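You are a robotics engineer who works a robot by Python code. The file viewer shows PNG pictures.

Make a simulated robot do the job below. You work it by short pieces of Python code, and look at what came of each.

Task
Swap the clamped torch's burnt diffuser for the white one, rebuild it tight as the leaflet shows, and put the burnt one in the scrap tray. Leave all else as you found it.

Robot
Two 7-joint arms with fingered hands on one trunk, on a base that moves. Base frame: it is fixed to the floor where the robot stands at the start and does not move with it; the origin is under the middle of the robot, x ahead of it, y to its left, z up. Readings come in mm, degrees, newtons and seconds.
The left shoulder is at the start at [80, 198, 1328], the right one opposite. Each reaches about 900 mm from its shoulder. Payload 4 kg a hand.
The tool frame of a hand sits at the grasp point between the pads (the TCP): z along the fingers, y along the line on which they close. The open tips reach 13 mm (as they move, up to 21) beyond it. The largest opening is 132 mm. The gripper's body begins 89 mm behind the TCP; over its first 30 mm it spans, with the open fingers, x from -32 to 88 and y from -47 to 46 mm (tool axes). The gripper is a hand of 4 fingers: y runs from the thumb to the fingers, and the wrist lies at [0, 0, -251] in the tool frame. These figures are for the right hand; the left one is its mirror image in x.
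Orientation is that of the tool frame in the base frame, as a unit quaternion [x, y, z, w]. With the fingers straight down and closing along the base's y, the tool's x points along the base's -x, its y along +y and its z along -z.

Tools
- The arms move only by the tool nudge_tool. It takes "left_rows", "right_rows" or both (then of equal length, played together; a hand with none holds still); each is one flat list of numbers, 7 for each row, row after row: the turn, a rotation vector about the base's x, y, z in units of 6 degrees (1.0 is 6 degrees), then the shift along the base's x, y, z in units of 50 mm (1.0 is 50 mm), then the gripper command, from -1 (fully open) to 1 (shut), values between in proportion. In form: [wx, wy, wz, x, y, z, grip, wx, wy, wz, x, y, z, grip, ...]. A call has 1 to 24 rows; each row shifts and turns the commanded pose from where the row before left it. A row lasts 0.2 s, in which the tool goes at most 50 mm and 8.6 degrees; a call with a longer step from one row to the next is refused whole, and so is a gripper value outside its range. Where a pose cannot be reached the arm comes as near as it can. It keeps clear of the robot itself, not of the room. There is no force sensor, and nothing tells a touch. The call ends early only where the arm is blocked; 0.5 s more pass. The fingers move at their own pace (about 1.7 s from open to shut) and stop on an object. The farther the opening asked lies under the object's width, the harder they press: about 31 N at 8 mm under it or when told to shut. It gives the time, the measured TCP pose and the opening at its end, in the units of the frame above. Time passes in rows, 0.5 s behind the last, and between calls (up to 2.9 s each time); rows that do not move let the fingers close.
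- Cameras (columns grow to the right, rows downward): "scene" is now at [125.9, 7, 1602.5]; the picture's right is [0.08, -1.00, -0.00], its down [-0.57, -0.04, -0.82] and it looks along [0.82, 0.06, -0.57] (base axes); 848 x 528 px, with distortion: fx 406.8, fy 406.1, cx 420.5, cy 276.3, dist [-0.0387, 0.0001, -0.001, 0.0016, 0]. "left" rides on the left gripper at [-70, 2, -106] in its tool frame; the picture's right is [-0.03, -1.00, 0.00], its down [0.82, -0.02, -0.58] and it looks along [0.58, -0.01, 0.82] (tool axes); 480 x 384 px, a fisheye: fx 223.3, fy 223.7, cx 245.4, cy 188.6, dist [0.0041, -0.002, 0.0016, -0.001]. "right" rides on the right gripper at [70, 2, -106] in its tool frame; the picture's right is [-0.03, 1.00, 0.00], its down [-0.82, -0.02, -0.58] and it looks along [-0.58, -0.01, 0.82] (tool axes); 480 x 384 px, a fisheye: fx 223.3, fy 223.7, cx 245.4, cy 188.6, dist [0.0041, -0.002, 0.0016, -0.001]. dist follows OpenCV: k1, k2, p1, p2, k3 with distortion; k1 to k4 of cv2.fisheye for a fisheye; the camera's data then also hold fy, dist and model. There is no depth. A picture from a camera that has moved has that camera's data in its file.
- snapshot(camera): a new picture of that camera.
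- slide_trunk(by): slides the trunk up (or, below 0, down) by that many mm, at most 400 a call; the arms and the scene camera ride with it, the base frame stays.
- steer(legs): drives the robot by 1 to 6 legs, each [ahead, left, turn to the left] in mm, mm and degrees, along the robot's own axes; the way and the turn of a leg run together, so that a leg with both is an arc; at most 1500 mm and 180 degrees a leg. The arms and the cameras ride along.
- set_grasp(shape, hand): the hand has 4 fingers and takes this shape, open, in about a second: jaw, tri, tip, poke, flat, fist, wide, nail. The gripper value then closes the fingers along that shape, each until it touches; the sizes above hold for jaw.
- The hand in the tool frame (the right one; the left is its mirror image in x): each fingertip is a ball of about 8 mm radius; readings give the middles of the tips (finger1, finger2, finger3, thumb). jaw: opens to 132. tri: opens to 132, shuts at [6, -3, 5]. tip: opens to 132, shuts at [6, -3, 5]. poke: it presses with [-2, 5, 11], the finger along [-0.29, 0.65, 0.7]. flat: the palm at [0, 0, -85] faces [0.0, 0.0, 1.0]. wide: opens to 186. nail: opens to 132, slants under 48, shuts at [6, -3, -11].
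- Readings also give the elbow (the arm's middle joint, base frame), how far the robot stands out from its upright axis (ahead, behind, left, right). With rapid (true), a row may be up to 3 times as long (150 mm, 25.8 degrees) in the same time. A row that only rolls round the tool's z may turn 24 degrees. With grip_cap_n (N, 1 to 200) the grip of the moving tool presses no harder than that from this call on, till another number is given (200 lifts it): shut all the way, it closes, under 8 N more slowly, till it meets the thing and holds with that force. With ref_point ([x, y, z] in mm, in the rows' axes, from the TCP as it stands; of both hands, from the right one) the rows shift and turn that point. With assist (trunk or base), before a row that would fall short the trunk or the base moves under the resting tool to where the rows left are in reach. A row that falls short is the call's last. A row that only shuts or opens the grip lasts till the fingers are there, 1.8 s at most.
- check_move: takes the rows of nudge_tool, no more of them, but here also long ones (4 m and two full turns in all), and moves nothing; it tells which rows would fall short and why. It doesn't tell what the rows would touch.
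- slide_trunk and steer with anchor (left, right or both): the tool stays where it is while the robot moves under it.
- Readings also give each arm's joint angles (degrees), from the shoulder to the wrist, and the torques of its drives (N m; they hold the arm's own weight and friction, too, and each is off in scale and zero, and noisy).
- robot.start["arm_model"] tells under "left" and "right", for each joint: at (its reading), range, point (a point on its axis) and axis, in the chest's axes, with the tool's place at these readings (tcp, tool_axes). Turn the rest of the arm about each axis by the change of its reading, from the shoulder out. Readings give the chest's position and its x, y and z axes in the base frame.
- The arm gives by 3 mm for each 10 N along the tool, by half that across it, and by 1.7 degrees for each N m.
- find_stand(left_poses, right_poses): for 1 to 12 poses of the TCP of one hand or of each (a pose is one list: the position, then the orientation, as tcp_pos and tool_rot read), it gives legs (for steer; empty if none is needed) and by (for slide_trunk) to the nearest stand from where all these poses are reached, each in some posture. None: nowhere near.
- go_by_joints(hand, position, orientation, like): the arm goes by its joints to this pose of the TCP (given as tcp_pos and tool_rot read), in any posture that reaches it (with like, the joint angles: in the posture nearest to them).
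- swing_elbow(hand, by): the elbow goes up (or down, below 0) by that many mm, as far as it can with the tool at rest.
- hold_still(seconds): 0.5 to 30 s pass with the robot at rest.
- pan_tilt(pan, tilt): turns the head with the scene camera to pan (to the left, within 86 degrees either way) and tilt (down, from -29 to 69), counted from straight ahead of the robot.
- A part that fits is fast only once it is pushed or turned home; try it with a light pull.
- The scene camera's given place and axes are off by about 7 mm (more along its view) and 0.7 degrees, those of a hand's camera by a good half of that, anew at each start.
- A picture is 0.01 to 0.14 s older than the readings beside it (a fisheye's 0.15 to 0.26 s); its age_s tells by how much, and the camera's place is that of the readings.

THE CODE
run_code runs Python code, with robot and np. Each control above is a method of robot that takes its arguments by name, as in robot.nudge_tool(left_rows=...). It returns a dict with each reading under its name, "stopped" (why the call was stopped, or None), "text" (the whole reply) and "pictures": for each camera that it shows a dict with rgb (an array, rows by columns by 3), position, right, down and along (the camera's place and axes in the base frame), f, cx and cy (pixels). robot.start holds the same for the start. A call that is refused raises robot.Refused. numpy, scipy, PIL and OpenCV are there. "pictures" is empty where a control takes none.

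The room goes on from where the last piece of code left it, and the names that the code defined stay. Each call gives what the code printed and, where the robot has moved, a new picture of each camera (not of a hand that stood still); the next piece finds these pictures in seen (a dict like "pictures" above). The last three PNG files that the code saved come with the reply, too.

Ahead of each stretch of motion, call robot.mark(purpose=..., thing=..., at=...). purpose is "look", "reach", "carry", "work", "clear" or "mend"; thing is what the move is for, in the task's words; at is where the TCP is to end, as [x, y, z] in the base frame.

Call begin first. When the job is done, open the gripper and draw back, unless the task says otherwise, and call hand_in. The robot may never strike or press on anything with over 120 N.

Request:
begin()

```text
The code runs in /workdir/runs/start0.
time_s: 0.0
left_tcp_pos: [364.6, 135.3, 986.6]
left_tool_rot: [0.0, 1.0, 0.001, 0.0]
left_gripper_width: 131.8
left_shape: jaw
left_fingertips: [[-17.5, 72.6, 4.4], [17.9, 74.4, 4.3], [18.5, -74.1, 4.7], [-18.3, -73.6, 4.7]]
left_joint angles: [-12.4, -53.5, 95.1, 76.4, 105.8, 163.9, -151.8]
left_joint torques: [1.03, 3.9, 10.74, 6.05, -0.06, 0.1, 0.03]
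left_elbow: [84.1, 197.1, 1128.1]
right_tcp_pos: [334.3, -197.5, 986.5]
right_tool_rot: [0.0, 1.0, 0.0, 0.0]
right_gripper_width: 131.9
right_shape: jaw
right_fingertips: [[17.7, 74.2, 5.3], [-17.6, 73.8, 5.2], [-18.0, -74.1, 5.8], [17.5, -74.2, 4.9]]
right_joint angles: [0.1, -63.5, 94.4, 87.2, 106.0, 163.7, 15.9]
right_joint torques: [-0.82, 3.02, 14.42, 6.27, 0.0, 0.09, -0.02]
right_elbow: [48.0, -198.5, 1128.6]
trunk travel left (down, up): [-737.0, 103.0]
robot x, y, heading: [-2.5, 0.3, 0.1]
stands out: [459.0, 275.0, 290.0, 281.0]
chest position: [2.0, -0.7, 1327.9]
chest axes: [[1.0, 0.0, -0.0007], [0.0, 1.0, 0.0001], [0.0007, -0.0001, 1.0]]
head pan, tilt: [4.3, 34.6]
at 0 s; pictures: scene, right, left
```

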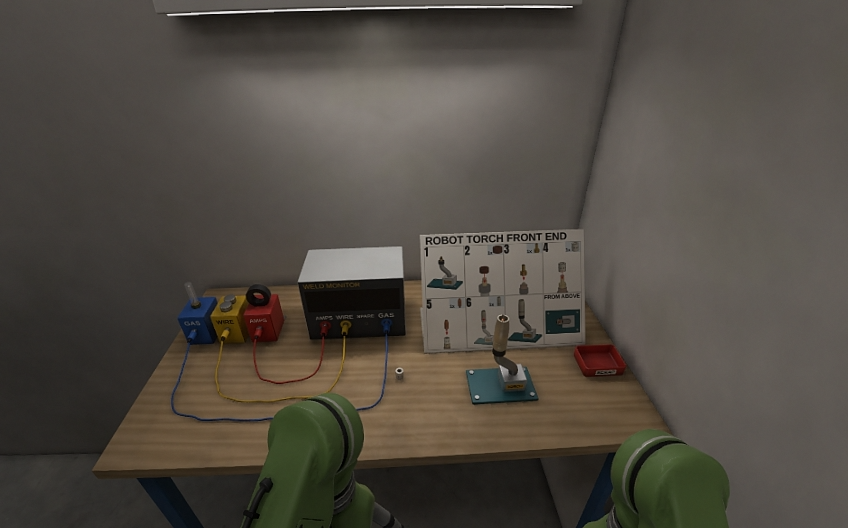

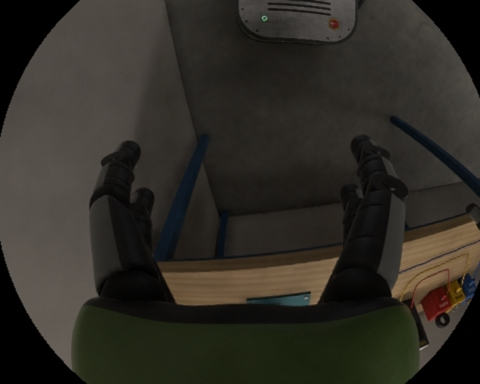

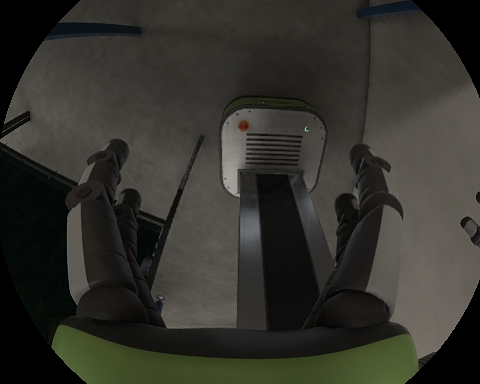

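```python
import numpy as np, cv2
from PIL import Image
print(robot.start.keys())
print(robot.start['arm_model'])
p=robot.start['pictures']['scene']
print({k:v for k,v in p.items() if k!='rgb'})
def crop(p,x0,y0,x1,y1,s,name):
    im=Image.fromarray(p['rgb']).crop((x0,y0,x1,y1))
    im=im.resize((int((x1-x0)*s),int((y1-y0)*s)),Image.BICUBIC)
    im.save(name)
crop(p,410,220,600,360,7,'a.png')
crop(p,380,300,640,420,5,'b.png')
```

```text
dict_keys(['stopped', 'text', 'time_s', 'left_tcp_pos', 'left_tool_rot', 'left_gripper_width', 'left_shape', 'left_fingertips', 'left_joint angles', 'left_joint torques', 'left_elbow', 'right_tcp_pos', 'right_tool_rot', 'right_gripper_width', 'right_shape', 'right_fingertips', 'right_joint angles', 'right_joint torques', 'right_elbow', 'trunk travel left (down, up)', 'robot x, y, heading', 'stands out', 'chest position', 'chest axes', 'head pan, tilt', 'pictures', 'arm_model'])
{'left': {'at': [-12.38, -53.45, 95.11, 76.44, 105.82, 163.86, -151.8], 'range': [[-107.0, 107.0], [-66.0, 124.0], [-26.0, 95.0], [2.0, 147.0], [-164.0, 164.0], [-164.0, 164.0], [-172.0, 172.0]], 'point': [[79.0, 197.7, 100.2], [79.0, 197.6, 0.2], [-52.7, 226.6, -99.9], [82.7, 196.8, -201.3], [183.4, 174.8, -187.1], [362.1, 135.5, -89.2], [362.2, 135.5, -159.2]], 'axis': [[-0.0007, 0.0001, 1.0], [-0.2143, -0.9768, -0.0001], [-0.2143, -0.9768, -0.0001], [-0.2143, -0.9768, -0.0001], [-0.8613, 0.189, -0.4717], [-0.764, 0.4093, 0.4987], [-0.0017, 0.0003, 1.0]], 'slides': [False, False, False, False, False, False, False], 'tcp': [362.6, 135.5, -340.5], 'tool_axes': [[-1.0, 0.0, -0.0017], [0.0, 1.0, -0.0003], [0.0017, -0.0003, -1.0]]}, 'right': {'at': [0.14, -63.52, 94.35, 87.16, 106.02, 163.66, 15.88], 'range': [[-107.0, 107.0], [-66.0, 124.0], [-26.0, 95.0], [2.0, 147.0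], [-164.0, 164.0], [-164.0, 164.0], [-172.0, 172.0]], 'point': [[79.0, -197.4, 100.3], [79.0, -197.4, 0.2], [-71.2, -197.1, -74.8], [45.9, -197.3, -200.4], [149.0, -197.6, -186.3], [332.1, -198.0, -88.8], [332.2, -198.0, -158.8]], 'axis': [[0.0007, -0.0001, -1.0], [-0.0025, -1.0, 0.0001], [-0.0025, -1.0, 0.0001], [-0.0025, -1.0, 0.0001], [0.8827, -0.0021, 0.47], [0.8333, 0.2369, -0.4996], [0.0007, 0.0, -1.0]], 'slides': [False, False, False, False, False, False, False], 'tcp': [332.3, -198.0, -340.2], 'tool_axes': [[-1.0, 0.0, -0.0007], [0.0, 1.0, 0.0], [0.0007, 0.0, -1.0]]}}
{'position': array([ 125.9,    7. , 1602.5]), 'right': array([ 7.530e-02, -9.972e-01, -1.000e-04]), 'down': array([-0.567 , -0.0427, -0.8226]), 'along': array([ 0.8203,  0.062 , -0.5686]), 'f': 406.8, 'cx': 420.5, 'cy': 276.3, 'fy': 406.1, 'dist': array([-0.0387,  0.0001, -0.001 ,  0.0016,  0.    ]), 'model': 'radial', 'age_s': 0.09}
at 0 s; pictures: a.png, b.png
```

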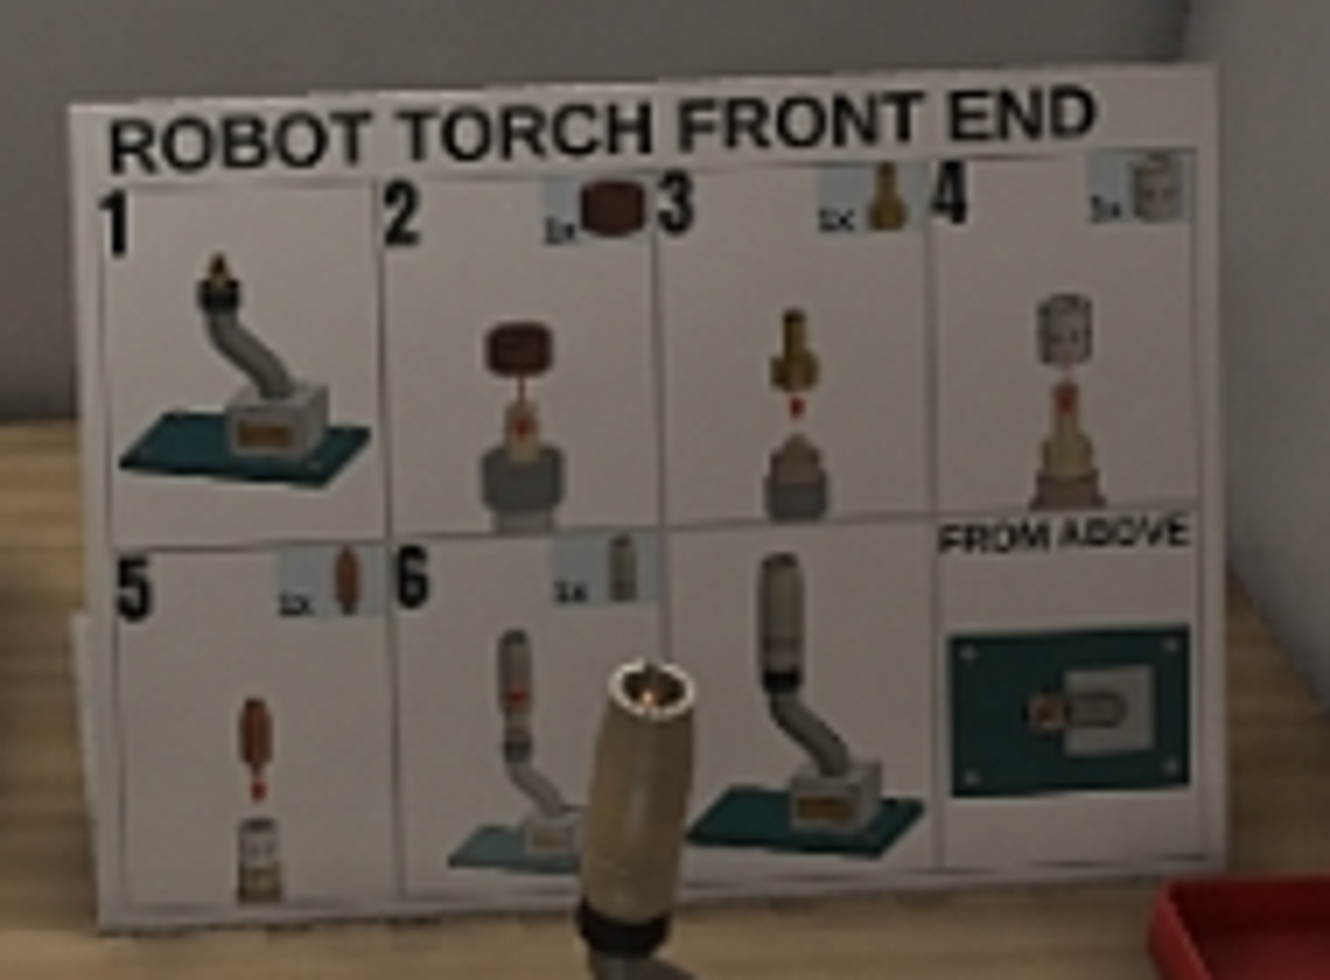

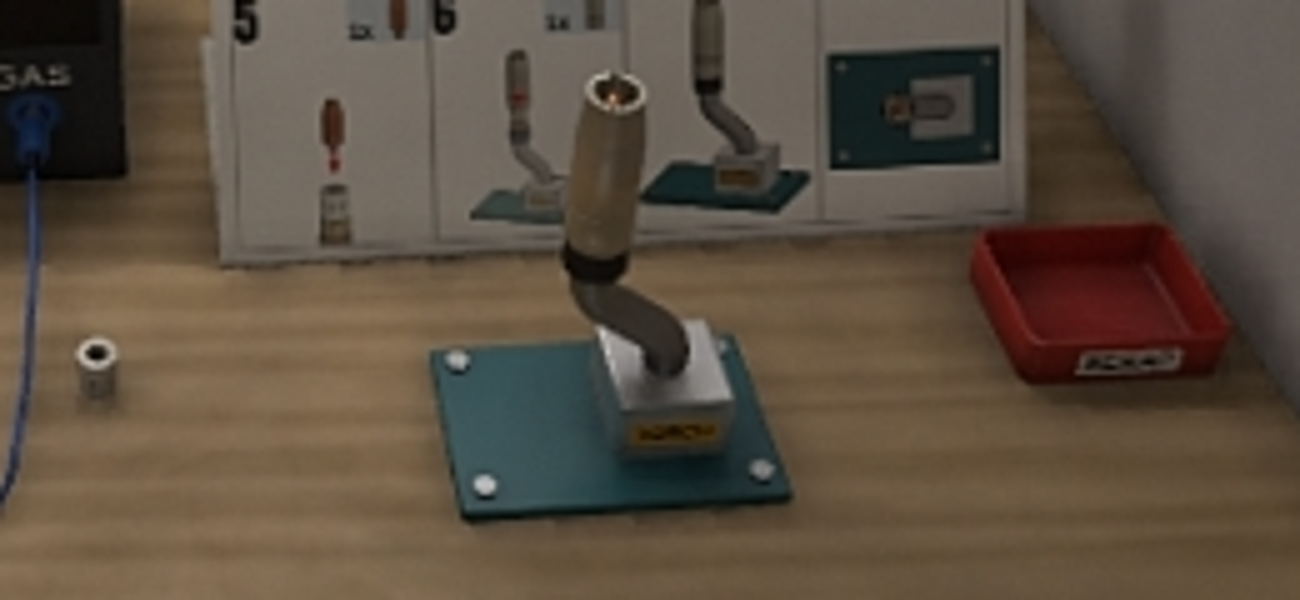

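```python
from scipy.spatial.transform import Rotation as Rot
from scipy.optimize import least_squares
def K(p): return np.array([[p['f'],0,p['cx']],[0,p['fy'],p['cy']],[0,0,1.]])
def Rc(p):
    M=np.array([p['right'],p['down'],p['along']]).T
    u,_,vt=np.linalg.svd(M); return u@vt
def ray(p,u,v):
    pt=np.array([[[u,v]]],float)
    if p['model']=='radial': n=cv2.undistortPoints(pt,K(p),np.array(p['dist']))[0,0]
    else:
        x=(u-p['cx'])/p['f']; y=(v-p['cy'])/p['fy']; r=np.hypot(x,y); k=p['dist']; t=r
        for _ in range(10): t=r/(1+k[0]*t**2+k[1]*t**4+k[2]*t**6+k[3]*t**8)
        d=np.array([x/r*np.sin(t),y/r*np.sin(t),np.cos(t)])
        return np.array(p['position'],float),Rc(p)@d
    d=Rc(p)@np.array([n[0],n[1],1]); return np.array(p['position'],float),d/np.linalg.norm(d)
def proj(p,X):
    X=np.atleast_2d(np.array(X,float)); c=(X-p['position'])@Rc(p)
    if p['model']=='radial':
        o=cv2.projectPoints(c.reshape(-1,1,3),np.zeros(3),np.zeros(3),K(p),np.array(p['dist']))[0][:,0]
    else:
        r=np.hypot(c[:,0],c[:,1])+1e-12; t=np.arctan2(r,c[:,2]); k=p['dist']
        td=t*(1+k[0]*t**2+k[1]*t**4+k[2]*t**6+k[3]*t**8)
        o=np.stack([p['cx']+p['f']*td*c[:,0]/r,p['cy']+p['fy']*td*c[:,1]/r],1)
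    return o if len(o)>1 else o[0]
def onz(p,u,v,z):
    o,d=ray(p,u,v); return o+d*(z-o[2])/d[2]
def tri(rs):
    A=np.zeros((3,3));b=np.zeros(3)
    for o,d in rs:
        M=np.eye(3)-np.outer(d,d);A+=M;b+=M@o
    X=np.linalg.solve(A,b)
    return X,[float(np.linalg.norm((np.eye(3)-np.outer(d,d))@(X-o))) for o,d in rs]
def avg(cam,n=6):
    ps=[robot.snapshot(camera=cam)['pictures'][cam] for _ in range(n)]
    p=dict(ps[-1]); p['rgb']=np.mean([q['rgb'].astype(float) for q in ps],0).round().astype(np.uint8)
    return p
from PIL import ImageDraw
def crop(p,x0,y0,x1,y1,s,name,gain=1.0,grid=0,pts=None):
    a=np.clip(p['rgb'].astype(float)*gain,0,255).astype(np.uint8)
    im=Image.fromarray(a).crop((x0,y0,x1,y1)).resize((int((x1-x0)*s),int((y1-y0)*s)),Image.BICUBIC)
    d=ImageDraw.Draw(im)
    if grid:
        for x in range((x0//grid+1)*grid,x1,grid):
            X=(x-x0+.5)*s; d.line([X,0,X,8],fill='yellow'); d.text((X+2,8),str(x),fill='yellow')
        for y in range((y0//grid+1)*grid,y1,grid):
            Y=(y-y0+.5)*s; d.line([0,Y,8,Y],fill='yellow'); d.text((10,Y-5),str(y),fill='yellow')
    if pts is not None:
        for u,v in np.atleast_2d(pts):
            X=(u-x0+.5)*s;Y=(v-y0+.5)*s; d.ellipse([X-1.5,Y-1.5,X+1.5,Y+1.5],fill='cyan')
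    im.save(name)
np.set_printoptions(precision=2,suppress=True,linewidth=150)
S0=avg('scene'); R0=avg('right')
print({k:v for k,v in R0.items() if k!='rgb'})
crop(S0,410,220,600,360,7,'a.png',1.5)
crop(S0,450,300,560,410,9,'b.png',1.4,10)
crop(R0,230,200,480,384,5,'c.png',1.8,20)
```

```text
{'position': array([ 264.9, -196.3, 1093.1]), 'right': array([0.02, 1.  , 0.  ]), 'down': array([ 0.82, -0.02,  0.58]), 'along': array([ 0.58, -0.01, -0.82]), 'f': 223.3, 'cx': 245.4, 'cy': 188.6, 'fy': 223.7, 'dist': array([ 0., -0.,  0., -0.]), 'model': 'fisheye', 'age_s': 0.201}
at 0 s; pictures: a.png, b.png, c.png
```

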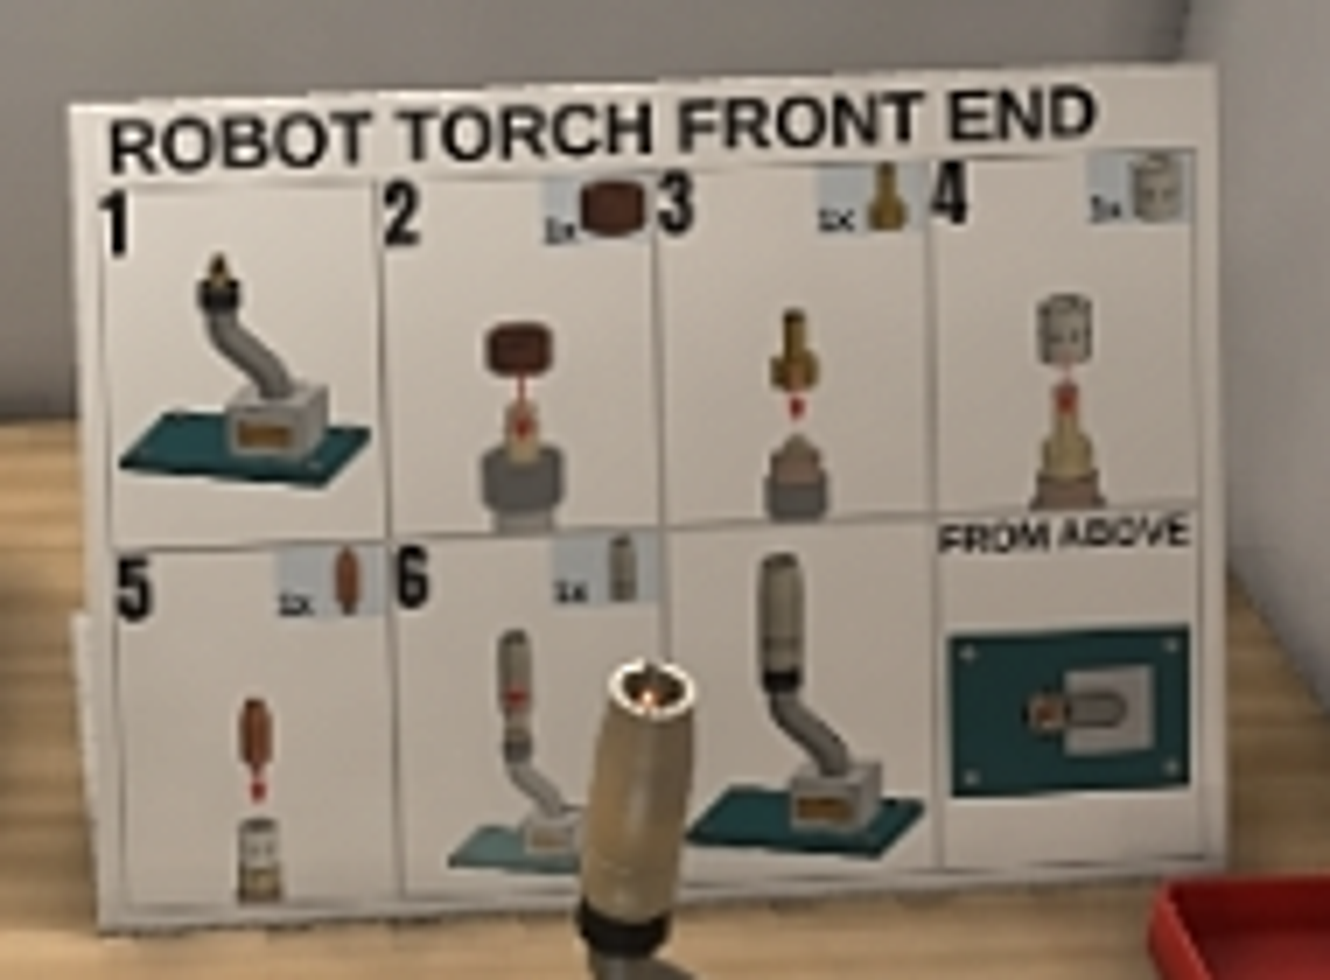

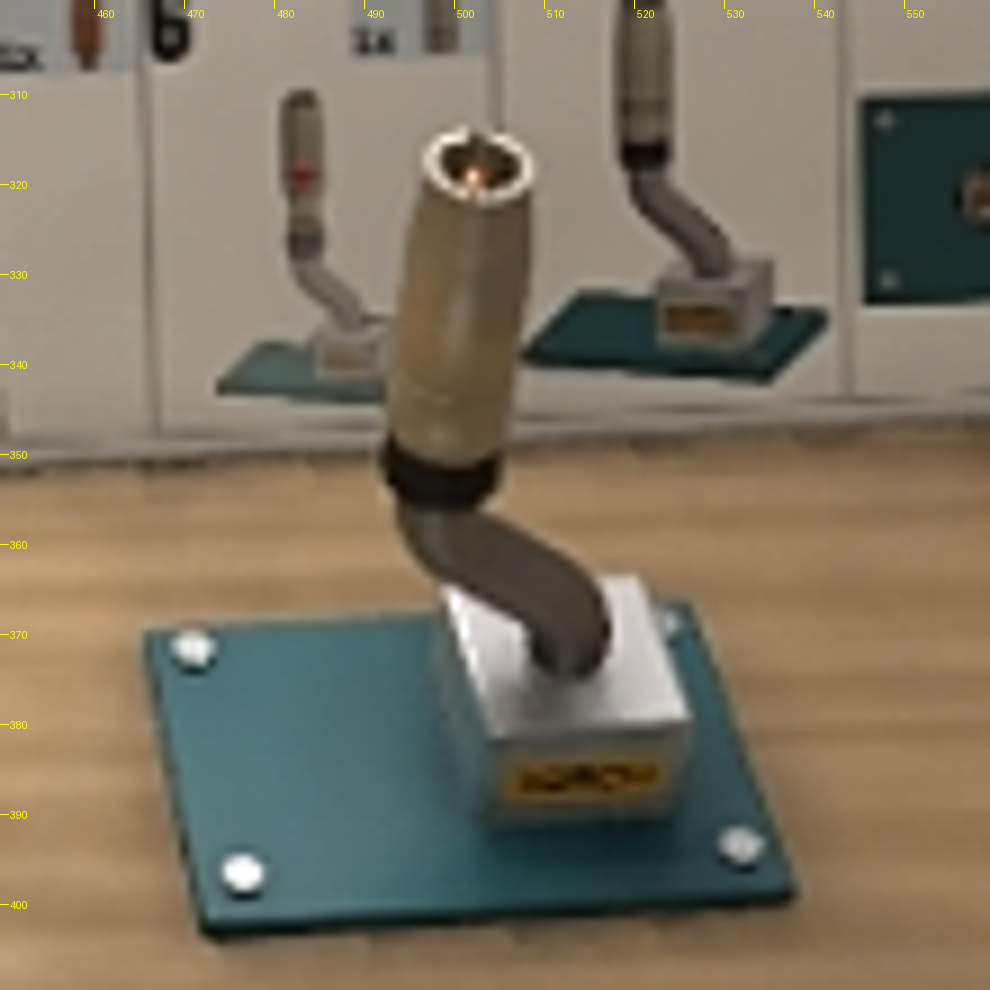

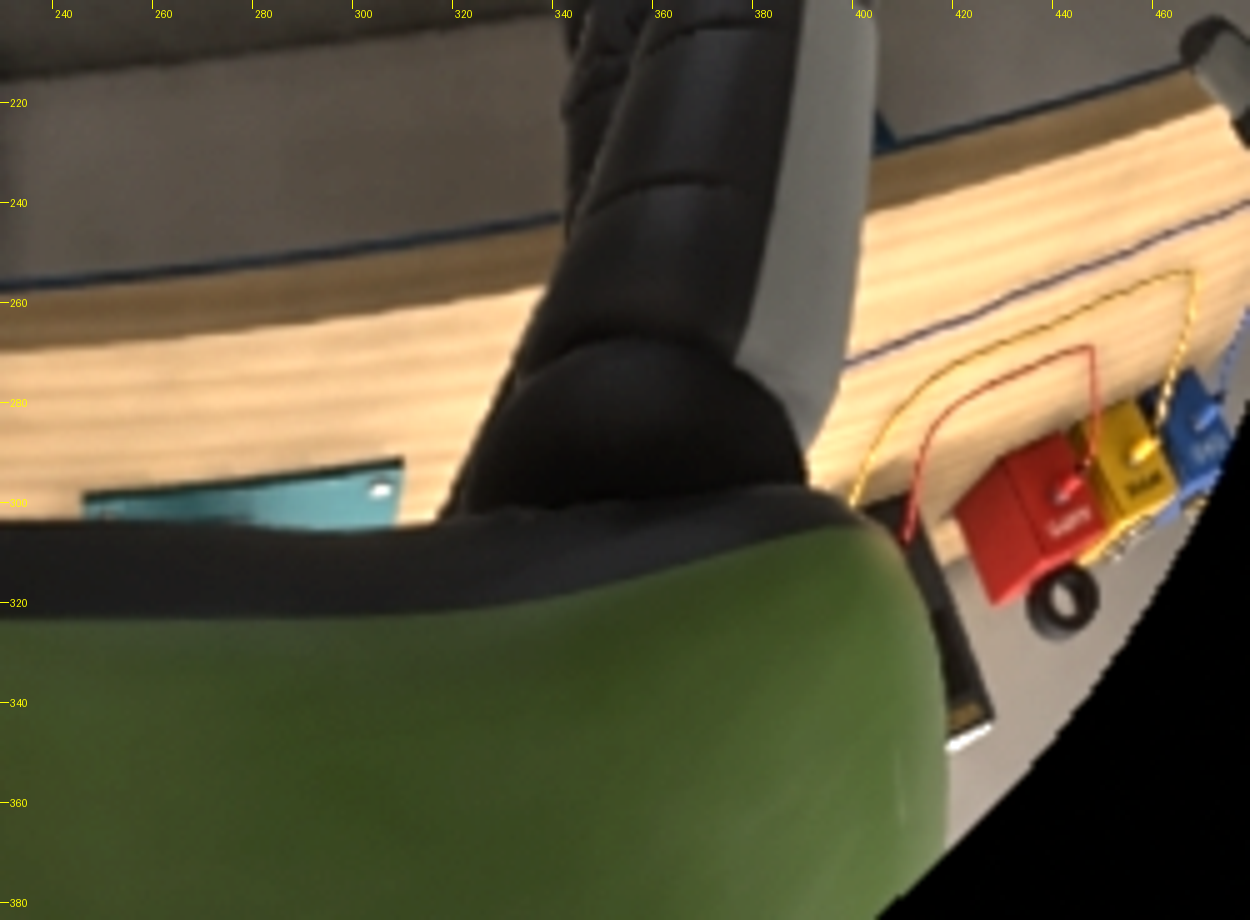

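```python
for a,b in [((476.5,396.5),(305.5,297.3)),((471.8,402),(310,292.5)),((537.7,398.3),(246,299.3))]:
    print(tri([ray(S0,*a),ray(R0,*b)]))
z=830
for n,uv in dict(tFL=(93,470),tFR=(690,446),white=(399.5,378),whiteT=(399.3,370.5),tray=(600,365),leafL=(424,353),leafR=(585,345),pFL=(471.8,402),pFR=(537.7,398.3),pBL=(465.5,370),pBR=(526,366.7)).items():
    print(n,[onz(S0,*uv,zz) for zz in (800,850,900)])
```

```text
(array([724.19, -73.11, 867.88]), [0.30540247866498926, 0.3054024786650645])
(array([713.74, -63.25, 861.56]), [0.8043944773044074, 0.804394477304338])
(array([ 732.28, -208.26,  861.97]), [1.9278661439153377, 1.9278661439152842])
tFL [array([515.18, 728.08, 800.  ]), array([490.93, 683.15, 850.  ]), array([466.67, 638.22, 900.  ])]
tFR [array([ 673.18, -543.34,  800.  ]), array([ 639.08, -509.05,  850.  ]), array([ 604.98, -474.76,  900.  ])]
white [array([823.4 , 113.62, 800.  ]), array([779.95, 106.98, 850.  ]), array([736.49, 100.34, 900.  ])]
whiteT [array([848.58, 117.09, 800.  ]), array([803.55, 110.23, 850.  ]), array([758.53, 103.38, 900.  ])]
tray [array([ 905.53, -411.13,  800.  ]), array([ 856.96, -385.08,  850.  ]), array([ 808.38, -359.03,  900.  ])]
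leafL [array([916.61,  57.28, 800.  ]), array([867.34,  54.15, 850.  ]), array([818.08,  51.01, 900.  ])]
leafR [array([ 979.74, -390.2 ,  800.  ]), array([ 926.54, -365.45,  850.  ]), array([ 873.34, -340.7 ,  900.  ])]
pFL [array([761.89, -68.37, 800.  ]), array([722.26, -63.67, 850.  ]), array([682.64, -58.98, 900.  ])]
pFR [array([ 784.13, -228.39,  800.  ]), array([ 743.12, -213.73,  850.  ]), array([ 702.1 , -199.06,  900.  ])]
pBL [array([863.3 , -54.73, 800.  ]), array([817.36, -50.88, 850.  ]), array([771.42, -47.04, 900.  ])]
pBR [array([ 886.22, -213.78,  800.  ]), array([ 838.85, -200.02,  850.  ]), array([ 791.48, -186.27,  900.  ])]
at 0 s; pictures: none, as the robot has not moved
```

```python
zt=858
for n,uv in dict(tFL=(93,470),tFR=(690,446),white=(399.5,378),tray=(600,365),leafL=(424,353),leafR=(585,345)).items():
    print(n,onz(S0,*uv,zt))
for uv in [(502.7,318),(498.3,348.5),(498,353)]:
    o,d=ray(S0,*uv); print([o+d*(x-o[0])/d[0] for x in (760,770,780)])
AM=robot.start['arm_model']
def fk(h,q):
    m=AM[h]; R=np.eye(3); t=np.zeros(3); pts=[]
    for a,pt,ax,qq in zip(m['at'],m['point'],m['axis'],q):
        pts.append(R@np.array(pt)+t)
        r=Rot.from_rotvec(np.radians(qq-a)*np.array(ax)/np.linalg.norm(ax)).as_matrix()
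        t=t+R@(np.array(pt)-r@np.array(pt)); R=R@r
    return R@np.array(m['tcp'])+t, R@np.array(m['tool_axes']).T, np.array(pts)
def down(yaw):  # tool pointing down, turned by yaw about base z
    return Rot.from_euler('z',yaw,degrees=True)*Rot.from_quat([0,1,0,0])
def ik(h,P,R,q0):
    rg=np.array(AM[h]['range'])
    def f(q):
        p,r,_=fk(h,q); return np.r_[p-P,Rot.from_matrix(r@R.T).as_rotvec()*300,(q-q0)*0.01]
    s=least_squares(f,np.clip(q0,rg[:,0]+.1,rg[:,1]-.1),bounds=(rg[:,0],rg[:,1])); return s.x,np.linalg.norm(s.fun[:6])
for dx in (450,500,550):
  for nm,P in dict(torch=(dx,0,1020),torchUp=(dx,0,1130),white=(dx+35,225,880),tray=(dx+50,-265,900)).items():
    for h,yaw in (('right',0),('left',180)):
        q,e=ik(h,np.array(P)-[0,0,1328+60],down(yaw).as_matrix(),np.r_[AM[h]['at'][:6],0])
        print(dx,nm,h,q.round(0),round(e,1))
Q=lambda y:list(down(y).as_quat())
print(robot.find_stand(right_poses=[[770,-120,1020]+Q(0),[770,-120,1130]+Q(0),[775,106,880]+Q(0),[850,-380,900]+Q(0)],left_poses=[[770,-120,1020]+Q(180),[770,-120,1100]+Q(180)]))
```

```text
tFL [487.05 675.96 858.  ]
tFR [ 633.63 -503.57  858.  ]
white [772.99 105.92 858.  ]
tray [ 849.18 -380.91  858.  ]
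leafL [859.46  53.65 858.  ]
leafR [ 918.02 -361.49  858.  ]
[array([ 760.  , -110.59, 1069.49]), array([ 770.  , -112.44, 1061.09]), array([ 780.  , -114.3 , 1052.68])]
[array([ 760.  , -111.13,  984.25]), array([ 770. , -113. ,  974.5]), array([ 780.  , -114.86,  964.75])]
[array([ 760.  , -111.96,  970.84]), array([ 770.  , -113.84,  960.88]), array([ 780.  , -115.72,  950.91])]
450 torch right [-28.  -9.  65.  62. 106. 164.  44.] 0.0
450 torch left [-28.  -9.  65.  62. 106. 164.  44.] 0.0
450 torchUp right [-28.  -8.  95.  33. 106. 164.  44.] 21.7
450 torchUp left [-28.  -8.  95.  33. 106. 164.  44.] 21.6
450 white right [-46.  53.   2.  25. 151.  96. 107.] 0.0
450 white left [  4. -13.  53.  58. 138. 123.  44.] 0.0
450 tray right [  9.  -7.  51.  58. 135. 127.  36.] 0.0
450 tray left [-48.  69. -12.  19. 154.  88. 112.] 17.4
500 torch right [-25.   6.  51.  61. 106. 163.  41.] 0.0
500 torch left [-25.   6.  52.  59. 108. 162.  43.] 0.0
500 torchUp right [-25.   5.  90.  24. 106. 164.  41.] 0.0
500 torchUp left [-25.   5.  89.  24. 106. 164.  41.] 0.0
500 white right [-43.  67. -12.  19. 155.  85. 108.] 20.4
500 white left [  3.   1.  46.  50. 140. 119.  46.] 0.0
500 tray right [  8.   6.  43.  50. 137. 123.  39.] 0.0
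500 tray left [-44.  70. -12.  19. 156.  85. 110.] 43.2
550 torch right [-23.  18.  43.  52. 117. 151.  50.] 0.0
550 torch left [-23.  18.  45.  51. 119. 150.  51.] 0.0
550 torchUp right [-23.  20.  71.  27. 106. 164.  38.] 0.0
550 torchUp left [-23.  20.  71.  27. 106. 164.  38.] 0.0
550 white right [-40.  68. -12.  19. 157.  82. 106.] 48.2
550 white left [  3.  16.  36.  41. 142. 114.  49.] 0.0
550 tray right [  7.  21.  32.  41. 141. 116.  44.] 0.0
550 tray left [-42.  70. -12.  19. 157.  81. 108.] 70.6
{'stopped': None, 'text': 'legs: None\nby: None', 'legs': None, 'by': None, 'pictures': {}}
at 0 s; pictures: scene
```

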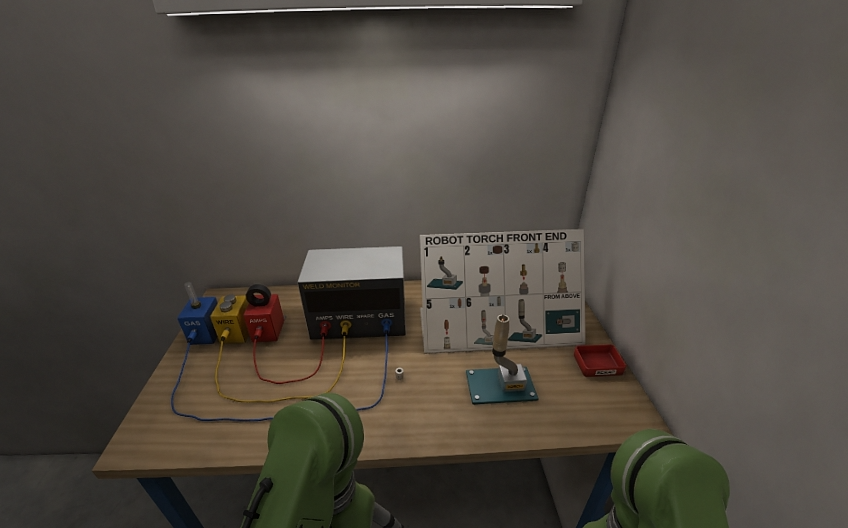

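```python
def ikb(h,P,R):
    best=None
    for q0 in ([-20,0,50,60,130,130,40],[-40,40,20,30,150,100,90]):
        q,e=ik(h,P,R,np.array(q0,float))
        if best is None or e<best[1]-1e-3: best=(q,e)
    return best
for cz in (1328,1280):
 for dx in (430,470):
  for dy in (-60,):
    for nm,h,P in [('torch','right',(0,0,1000)),('up','right',(0,0,1120)),('white','right',(30,216,875)),('tray','right',(45,-277,890)),('torch','left',(0,0,1030)),('up','left',(0,0,1120)),('park','left',(-60,200,910))]:
        q,e=ikb(h,np.array(P)+[dx,dy,-cz],down(0 if h=='right' else 180).as_matrix())
        print(cz,dx,nm,h,q.round(0),round(e,1))
for cz in (1360,1420):
 for dx in (430,470):
  for dy in (-60,):
    for nm,h,P in [('up','right',(0,0,1120)),('white','right',(30,216,875)),('up','left',(0,0,1120))]:
        q,e=ikb(h,np.array(P)+[dx,dy,-cz],down(0 if h=='right' else 180).as_matrix())
        print(cz,dx,nm,h,q.round(0),round(e,1))
```

```text
1328 430 torch right [-21. -29.  95.  50. 110. 159.  42.] 0.0
1328 430 up right [-21. -22.  95.  53. 106. 164.  37.] 80.9
1328 430 white right [-43.  20.  32.  49. 134. 128.  87.] 0.0
1328 430 tray right [ 19. -11.  61.  58. 127. 138.  18.] 0.0
1328 430 torch left [-36.  -8.  89.  36. 108. 162.  54.] 0.0
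1328 430 up left [-36.  11.  95.  11. 106. 164.  52.] 37.4
1328 430 park left [-11. -41.  70.  84. 118. 150.  39.] 0.0
1328 470 torch right [-19. -16.  88.  45. 112. 158.  41.] 0.0
1328 470 up right [-19.   5.  95.  19. 106. 164.  35.] 56.2
1328 470 white right [-40.  28.  34.  34. 140. 118.  90.] 0.0
1328 470 tray right [ 18.  -1.  54.  53. 129. 135.  22.] 0.0
1328 470 torch left [-33.   3.  79.  35. 109. 160.  53.] 0.0
1328 470 up left [-33.  15.  95.   8. 106. 164.  49.] 7.1
1328 470 park left [-10. -32.  70.  76. 119. 149.  39.] 0.0
1280 430 torch right [-21. -26.  95.  52. 106. 164.  37.] 29.4
1280 430 up right [-21.  20.  95.   2. 106. 164.  37.] 108.3
1280 430 white right [-43.  20.  38.  50. 127. 139.  80.] 0.0
1280 430 tray right [ 19. -14.  73.  52. 122. 145.  13.] 0.0
1280 430 torch left [-36.  -2.  95.  26. 106. 164.  52.] 15.6
1280 430 up left [-36.  22.  95.   2. 106. 164.  52.] 54.0
1280 430 park left [-11. -49.  88.  77. 113. 156.  34.] 0.0
1280 470 torch right [-19. -13.  95.  37. 106. 164.  35.] 10.6
1280 470 up right [-19.  21.  95.   2. 106. 164.  35.] 73.3
1280 470 white right [-40.  29.  32.  44. 131. 133.  81.] 0.0
1280 470 tray right [ 18.  -2.  65.  48. 124. 143.  16.] 0.0
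1280 470 torch left [-33.   7.  91.  20. 107. 163.  50.] 0.0
1280 470 up left [-33.  23.  95.   2. 106. 164.  49.] 25.7
1280 470 park left [-10. -38.  86.  67. 114. 155.  34.] 0.0
1360 430 up right [-21. -24.  95.  54. 106. 164.  37.] 58.3
1360 430 white right [-43.  19.  35.  41. 141. 118.  93.] 0.0
1360 430 up left [-36.   0.  95.  24. 106. 164.  52.] 21.4
1360 470 up right [-19.  -7.  95.  32. 106. 164.  35.] 37.3
1360 470 white right [-40.  30.  28.  34. 144. 112.  94.] 0.0
1360 470 up left [-33.   8.  93.  17. 106. 163.  50.] 0.0
1420 430 up right [-21. -27.  95.  52. 106. 164.  37.] 14.6
1420 430 white right [-43.  24.  24.  38. 147. 104. 100.] 0.0
1420 430 up left [-36.  -8.  89.  37. 108. 162.  54.] 0.0
1420 470 up right [-19. -16.  95.  38. 108. 161.  38.] 0.0
1420 470 white right [-40.  36.  15.  29. 150.  97. 100.] 0.0
1420 470 up left [-33.   3.  79.  35. 109. 160.  53.] 0.0
at 0 s; pictures: none, as the robot has not moved
```

```python
robot.mark(purpose="reach",thing="torch",at=[650,-265,986])
r=robot.steer(legs=[[291,-129,7]])
print(r['text'])
robot.mark(purpose="look",thing="leaflet and torch",at=[650,-265,986])
r=robot.pan_tilt(pan=-5,tilt=54)
print(r['text'])
S1=avg('scene')
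```

```text
time_s: 2.7
left_tcp_pos: [643.0, 66.6, 985.7]
left_tool_rot: [-0.062, 0.998, 0.0, -0.001]
left_gripper_width: 131.8
left_shape: jaw
left_fingertips: [[-17.5, 72.6, 4.4], [17.9, 74.4, 4.3], [18.5, -74.1, 4.7], [-18.3, -73.6, 4.7]]
left_joint angles: [-12.4, -53.5, 95.2, 76.3, 105.8, 163.9, -151.8]
left_joint torques: [0.89, 3.12, 11.21, 6.03, -0.09, 0.12, 0.04]
left_elbow: [353.9, 91.9, 1129.4]
right_tcp_pos: [653.5, -266.9, 986.4]
right_tool_rot: [-0.061, 0.998, 0.0, -0.001]
right_gripper_width: 131.9
right_shape: jaw
right_fingertips: [[17.7, 74.2, 5.3], [-17.6, 73.8, 5.2], [-18.0, -74.1, 5.8], [17.5, -74.2, 4.9]]
right_joint angles: [0.1, -63.5, 94.4, 87.0, 106.0, 163.7, 15.9]
right_joint torques: [-0.81, 2.45, 14.46, 6.38, -0.01, 0.11, -0.07]
right_elbow: [368.0, -301.4, 1125.6]
trunk travel left (down, up): [-737.0, 103.0]
robot x, y, heading: [293.4, -110.7, 6.7]
stands out: [460.0, 275.0, 290.0, 281.0]
chest position: [299.5, -111.8, 1327.4]
chest axes: [[0.9926, 0.121, -0.0019], [-0.121, 0.9926, 0.0005], [0.0019, -0.0003, 1.0]]
head pan, tilt: [4.3, 34.6]
time_s: 4.0
left_tcp_pos: [642.2, 67.1, 986.8]
left_tool_rot: [-0.061, 0.998, 0.0, -0.001]
left_gripper_width: 131.8
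left_shape: jaw
left_fingertips: [[-17.5, 72.6, 4.4], [17.9, 74.4, 4.3], [18.5, -74.1, 4.7], [-18.3, -73.6, 4.7]]
left_joint angles: [-12.4, -53.5, 95.2, 76.3, 105.8, 163.9, -151.8]
left_joint torques: [0.94, 3.87, 10.9, 6.15, -0.08, 0.11, 0.03]
left_elbow: [355.7, 97.2, 1125.7]
right_tcp_pos: [651.8, -267.3, 987.2]
right_tool_rot: [-0.061, 0.998, 0.0, 0.0]
right_gripper_width: 131.9
right_shape: jaw
right_fingertips: [[17.7, 74.2, 5.3], [-17.6, 73.8, 5.2], [-18.0, -74.1, 5.8], [17.5, -74.2, 4.9]]
right_joint angles: [0.1, -63.5, 94.3, 87.1, 106.0, 163.7, 15.9]
right_joint torques: [-0.96, 3.0, 14.41, 6.25, -0.03, 0.09, -0.04]
right_elbow: [368.0, -301.4, 1125.6]
trunk travel left (down, up): [-737.0, 103.0]
robot x, y, heading: [293.3, -110.7, 6.7]
stands out: [459.0, 275.0, 290.0, 281.0]
chest position: [297.2, -110.3, 1327.7]
chest axes: [[0.9927, 0.121, -0.0008], [-0.121, 0.9927, 0.0001], [0.0008, 0.0, 1.0]]
head pan, tilt: [-4.9, 53.9]
at 4 s; pictures: scene, right, left
```

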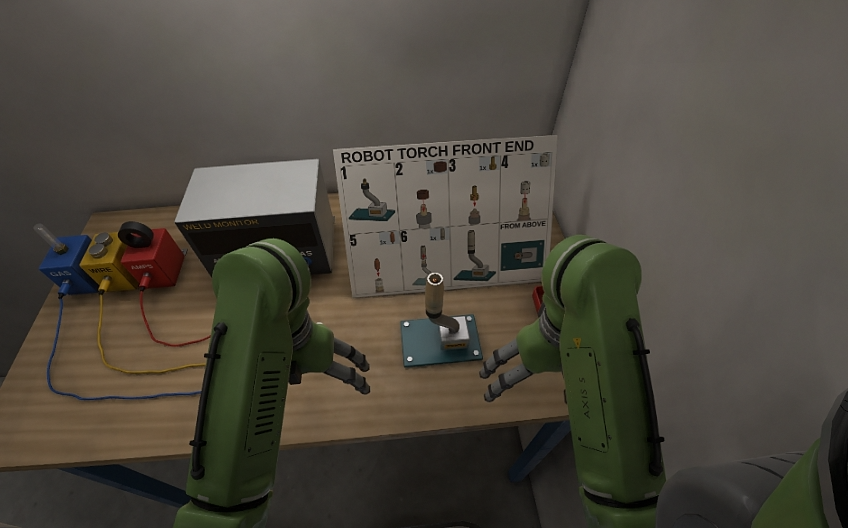

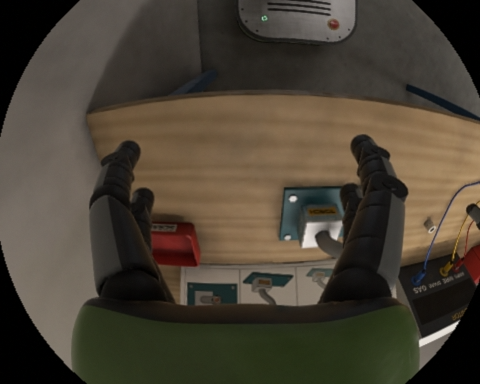

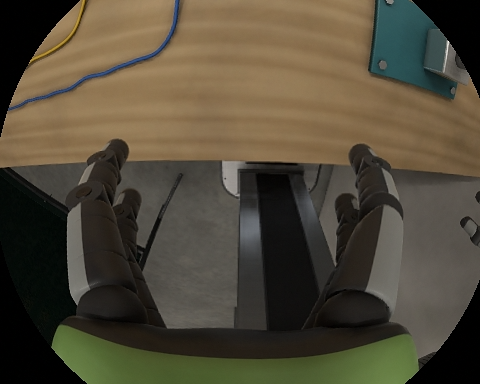

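```python
R1=avg('right');L1=avg('left')
crop(S1,330,130,565,305,6,'a.png',1.5)
crop(S1,390,260,495,375,9,'b.png',1.4,10)
crop(L1,350,0,480,120,8,'c.png',1.5,10)
```

```text
at 4 s; pictures: a.png, b.png, c.png
```

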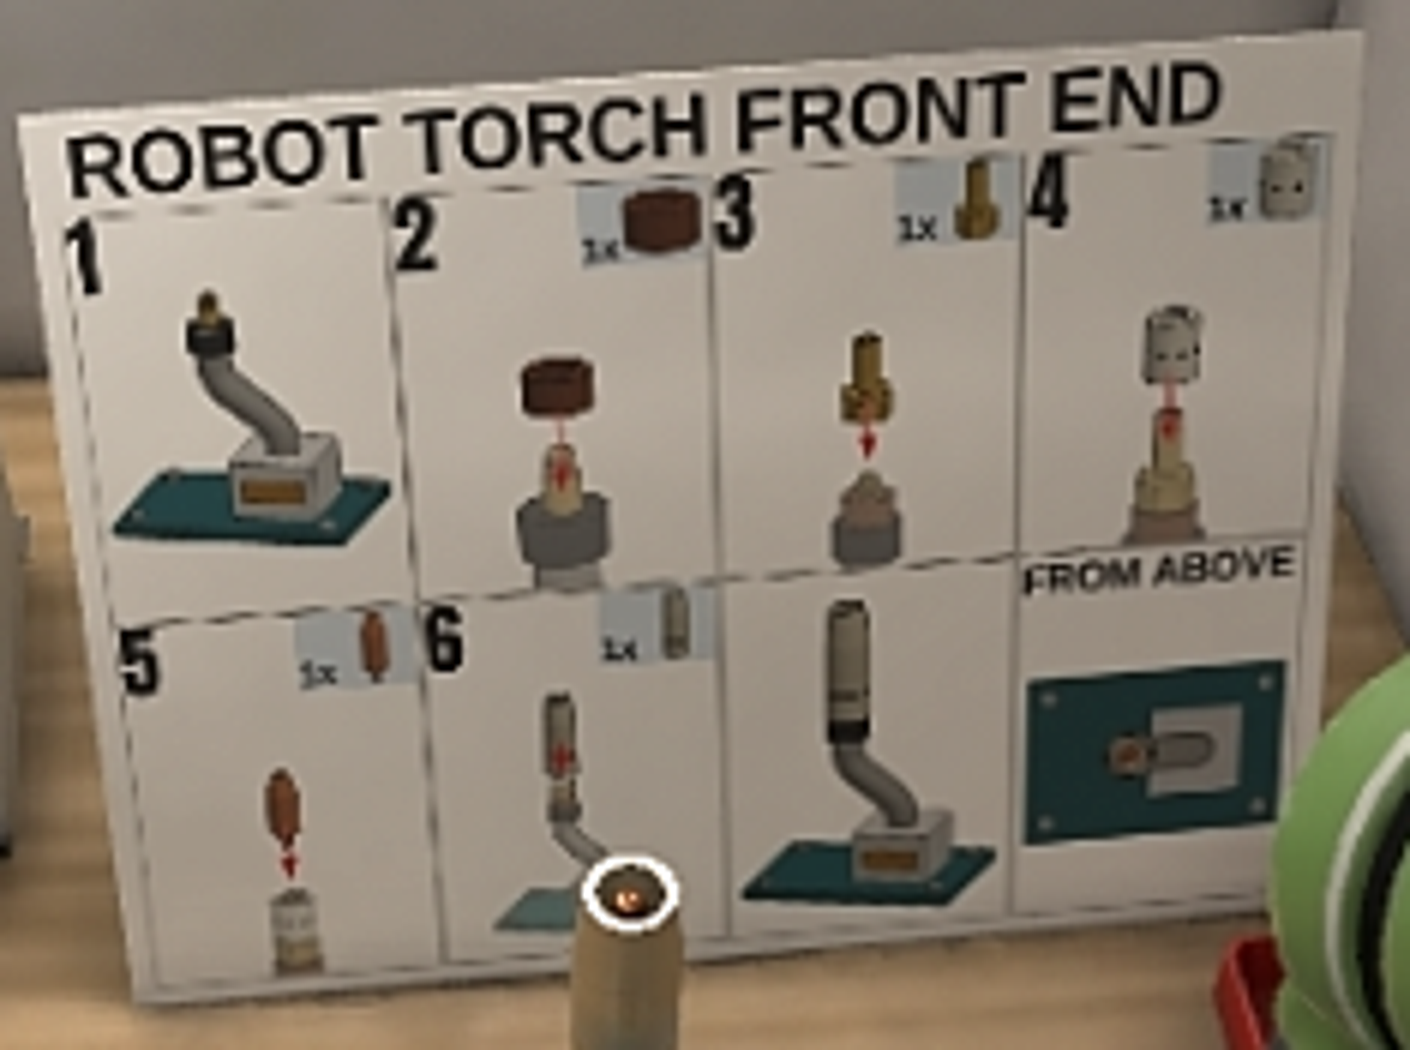

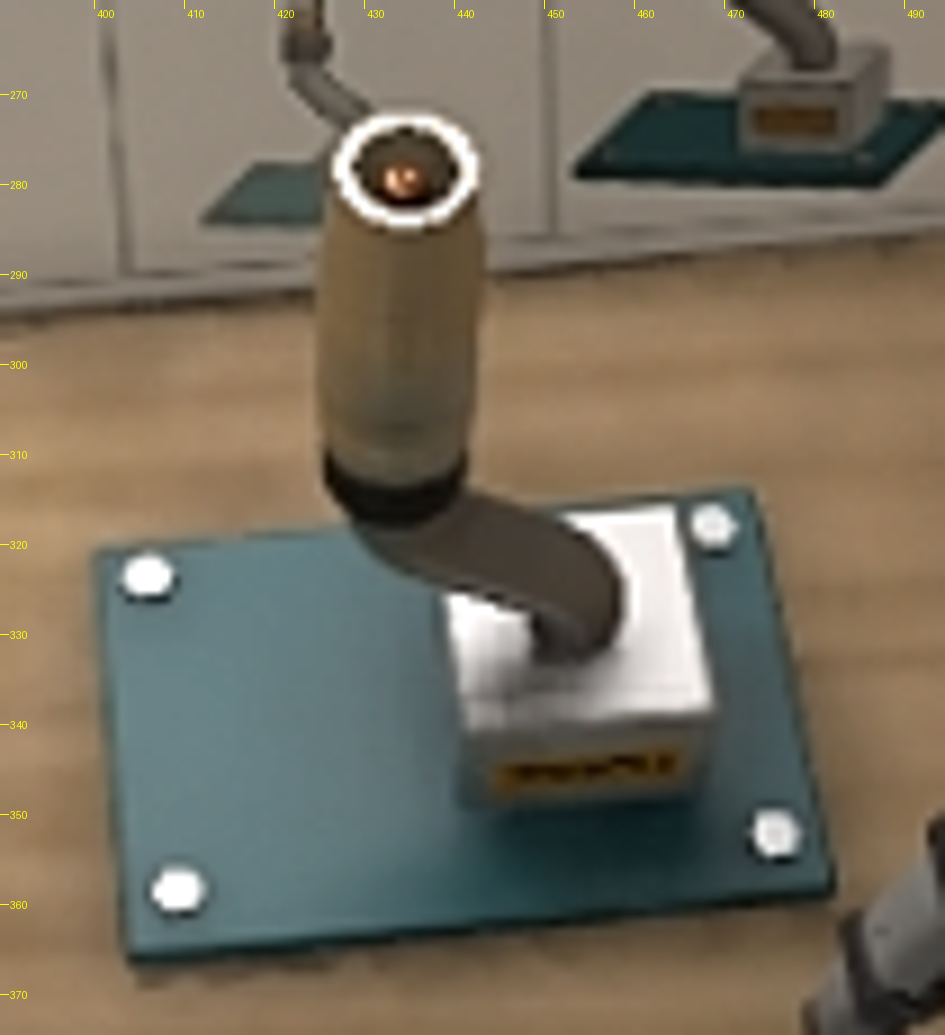

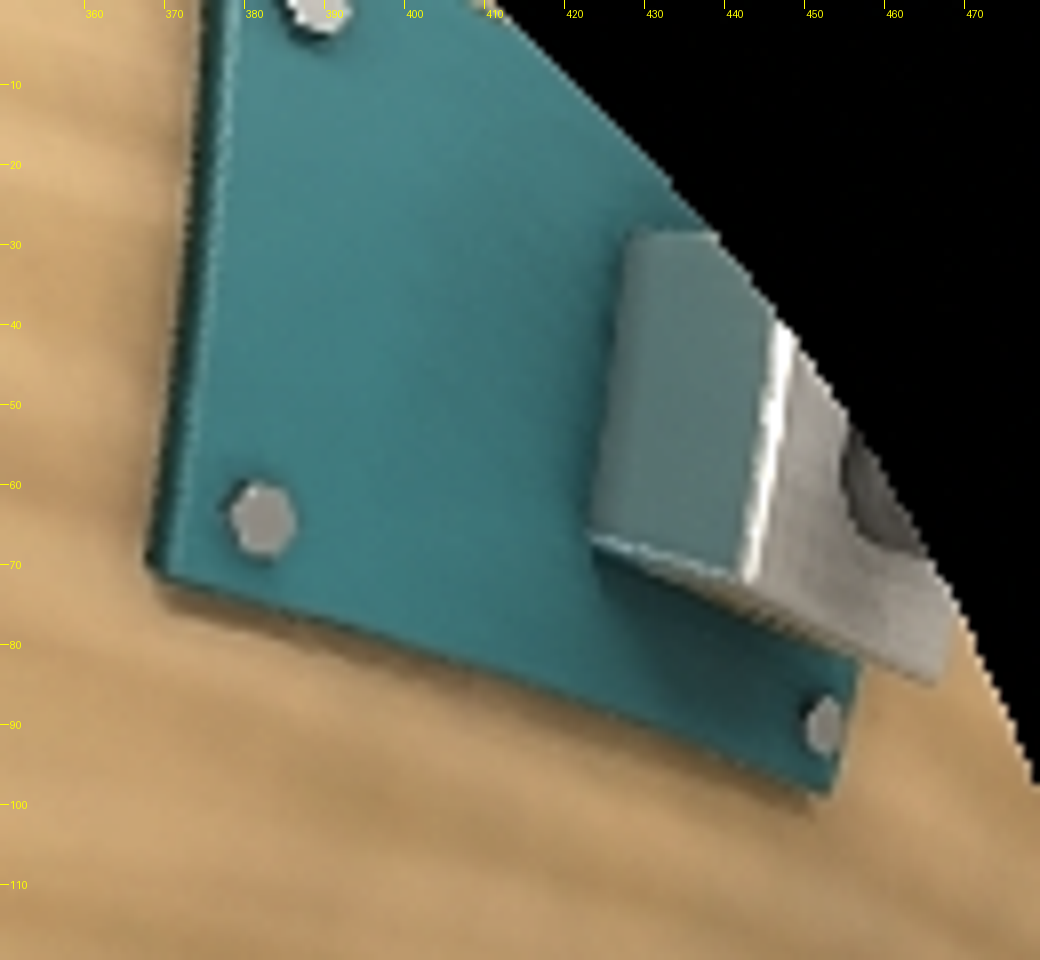

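```python
crop(R1,270,170,370,270,9,'a.png',1.6,10)
crop(R1,400,190,460,250,12,'b.png',1.6,10)
crop(S0,385,355,415,390,24,'c.png',1.3,5)
print('nozzle top',tri([ray(S0,502.7,318),ray(S1,434.7,278.3)]))
print('FL',tri([ray(S0,476.5,396.5),ray(S1,409.3,358.3),ray(R0,305.5,297.3),ray(L1,382.5,64.5)]))
print('FR',tri([ray(S0,531.8,393.3),ray(S1,475.7,352),ray(L1,452.5,90)]))
print('BL',tri([ray(S0,471,371.3),ray(S1,405.8,323.4)]))
print('FL',tri([ray(S0,476.5,396.5),ray(S1,409.3,358.3)]))
```

```text
nozzle top (array([ 779.96, -113.95, 1052.93]), [0.36063858231483703, 0.3606385823149067])
FL (array([732.77, -71.87, 860.89]), [3.076705156756968, 2.4338481809053487, 2.8848350482450917, 3.3127540319463216])
FR (array([ 749.67, -199.29,  859.72]), [1.030745162612926, 1.8815162834148176, 2.4263267664702415])
BL (array([804.17, -62.06, 861.71]), [1.1844908246340722, 1.184490824634107])
FL (array([729.01, -72.66, 862.31]), [0.9124202041242858, 0.9124202041242685])
at 4 s; pictures: a.png, b.png, c.png
```

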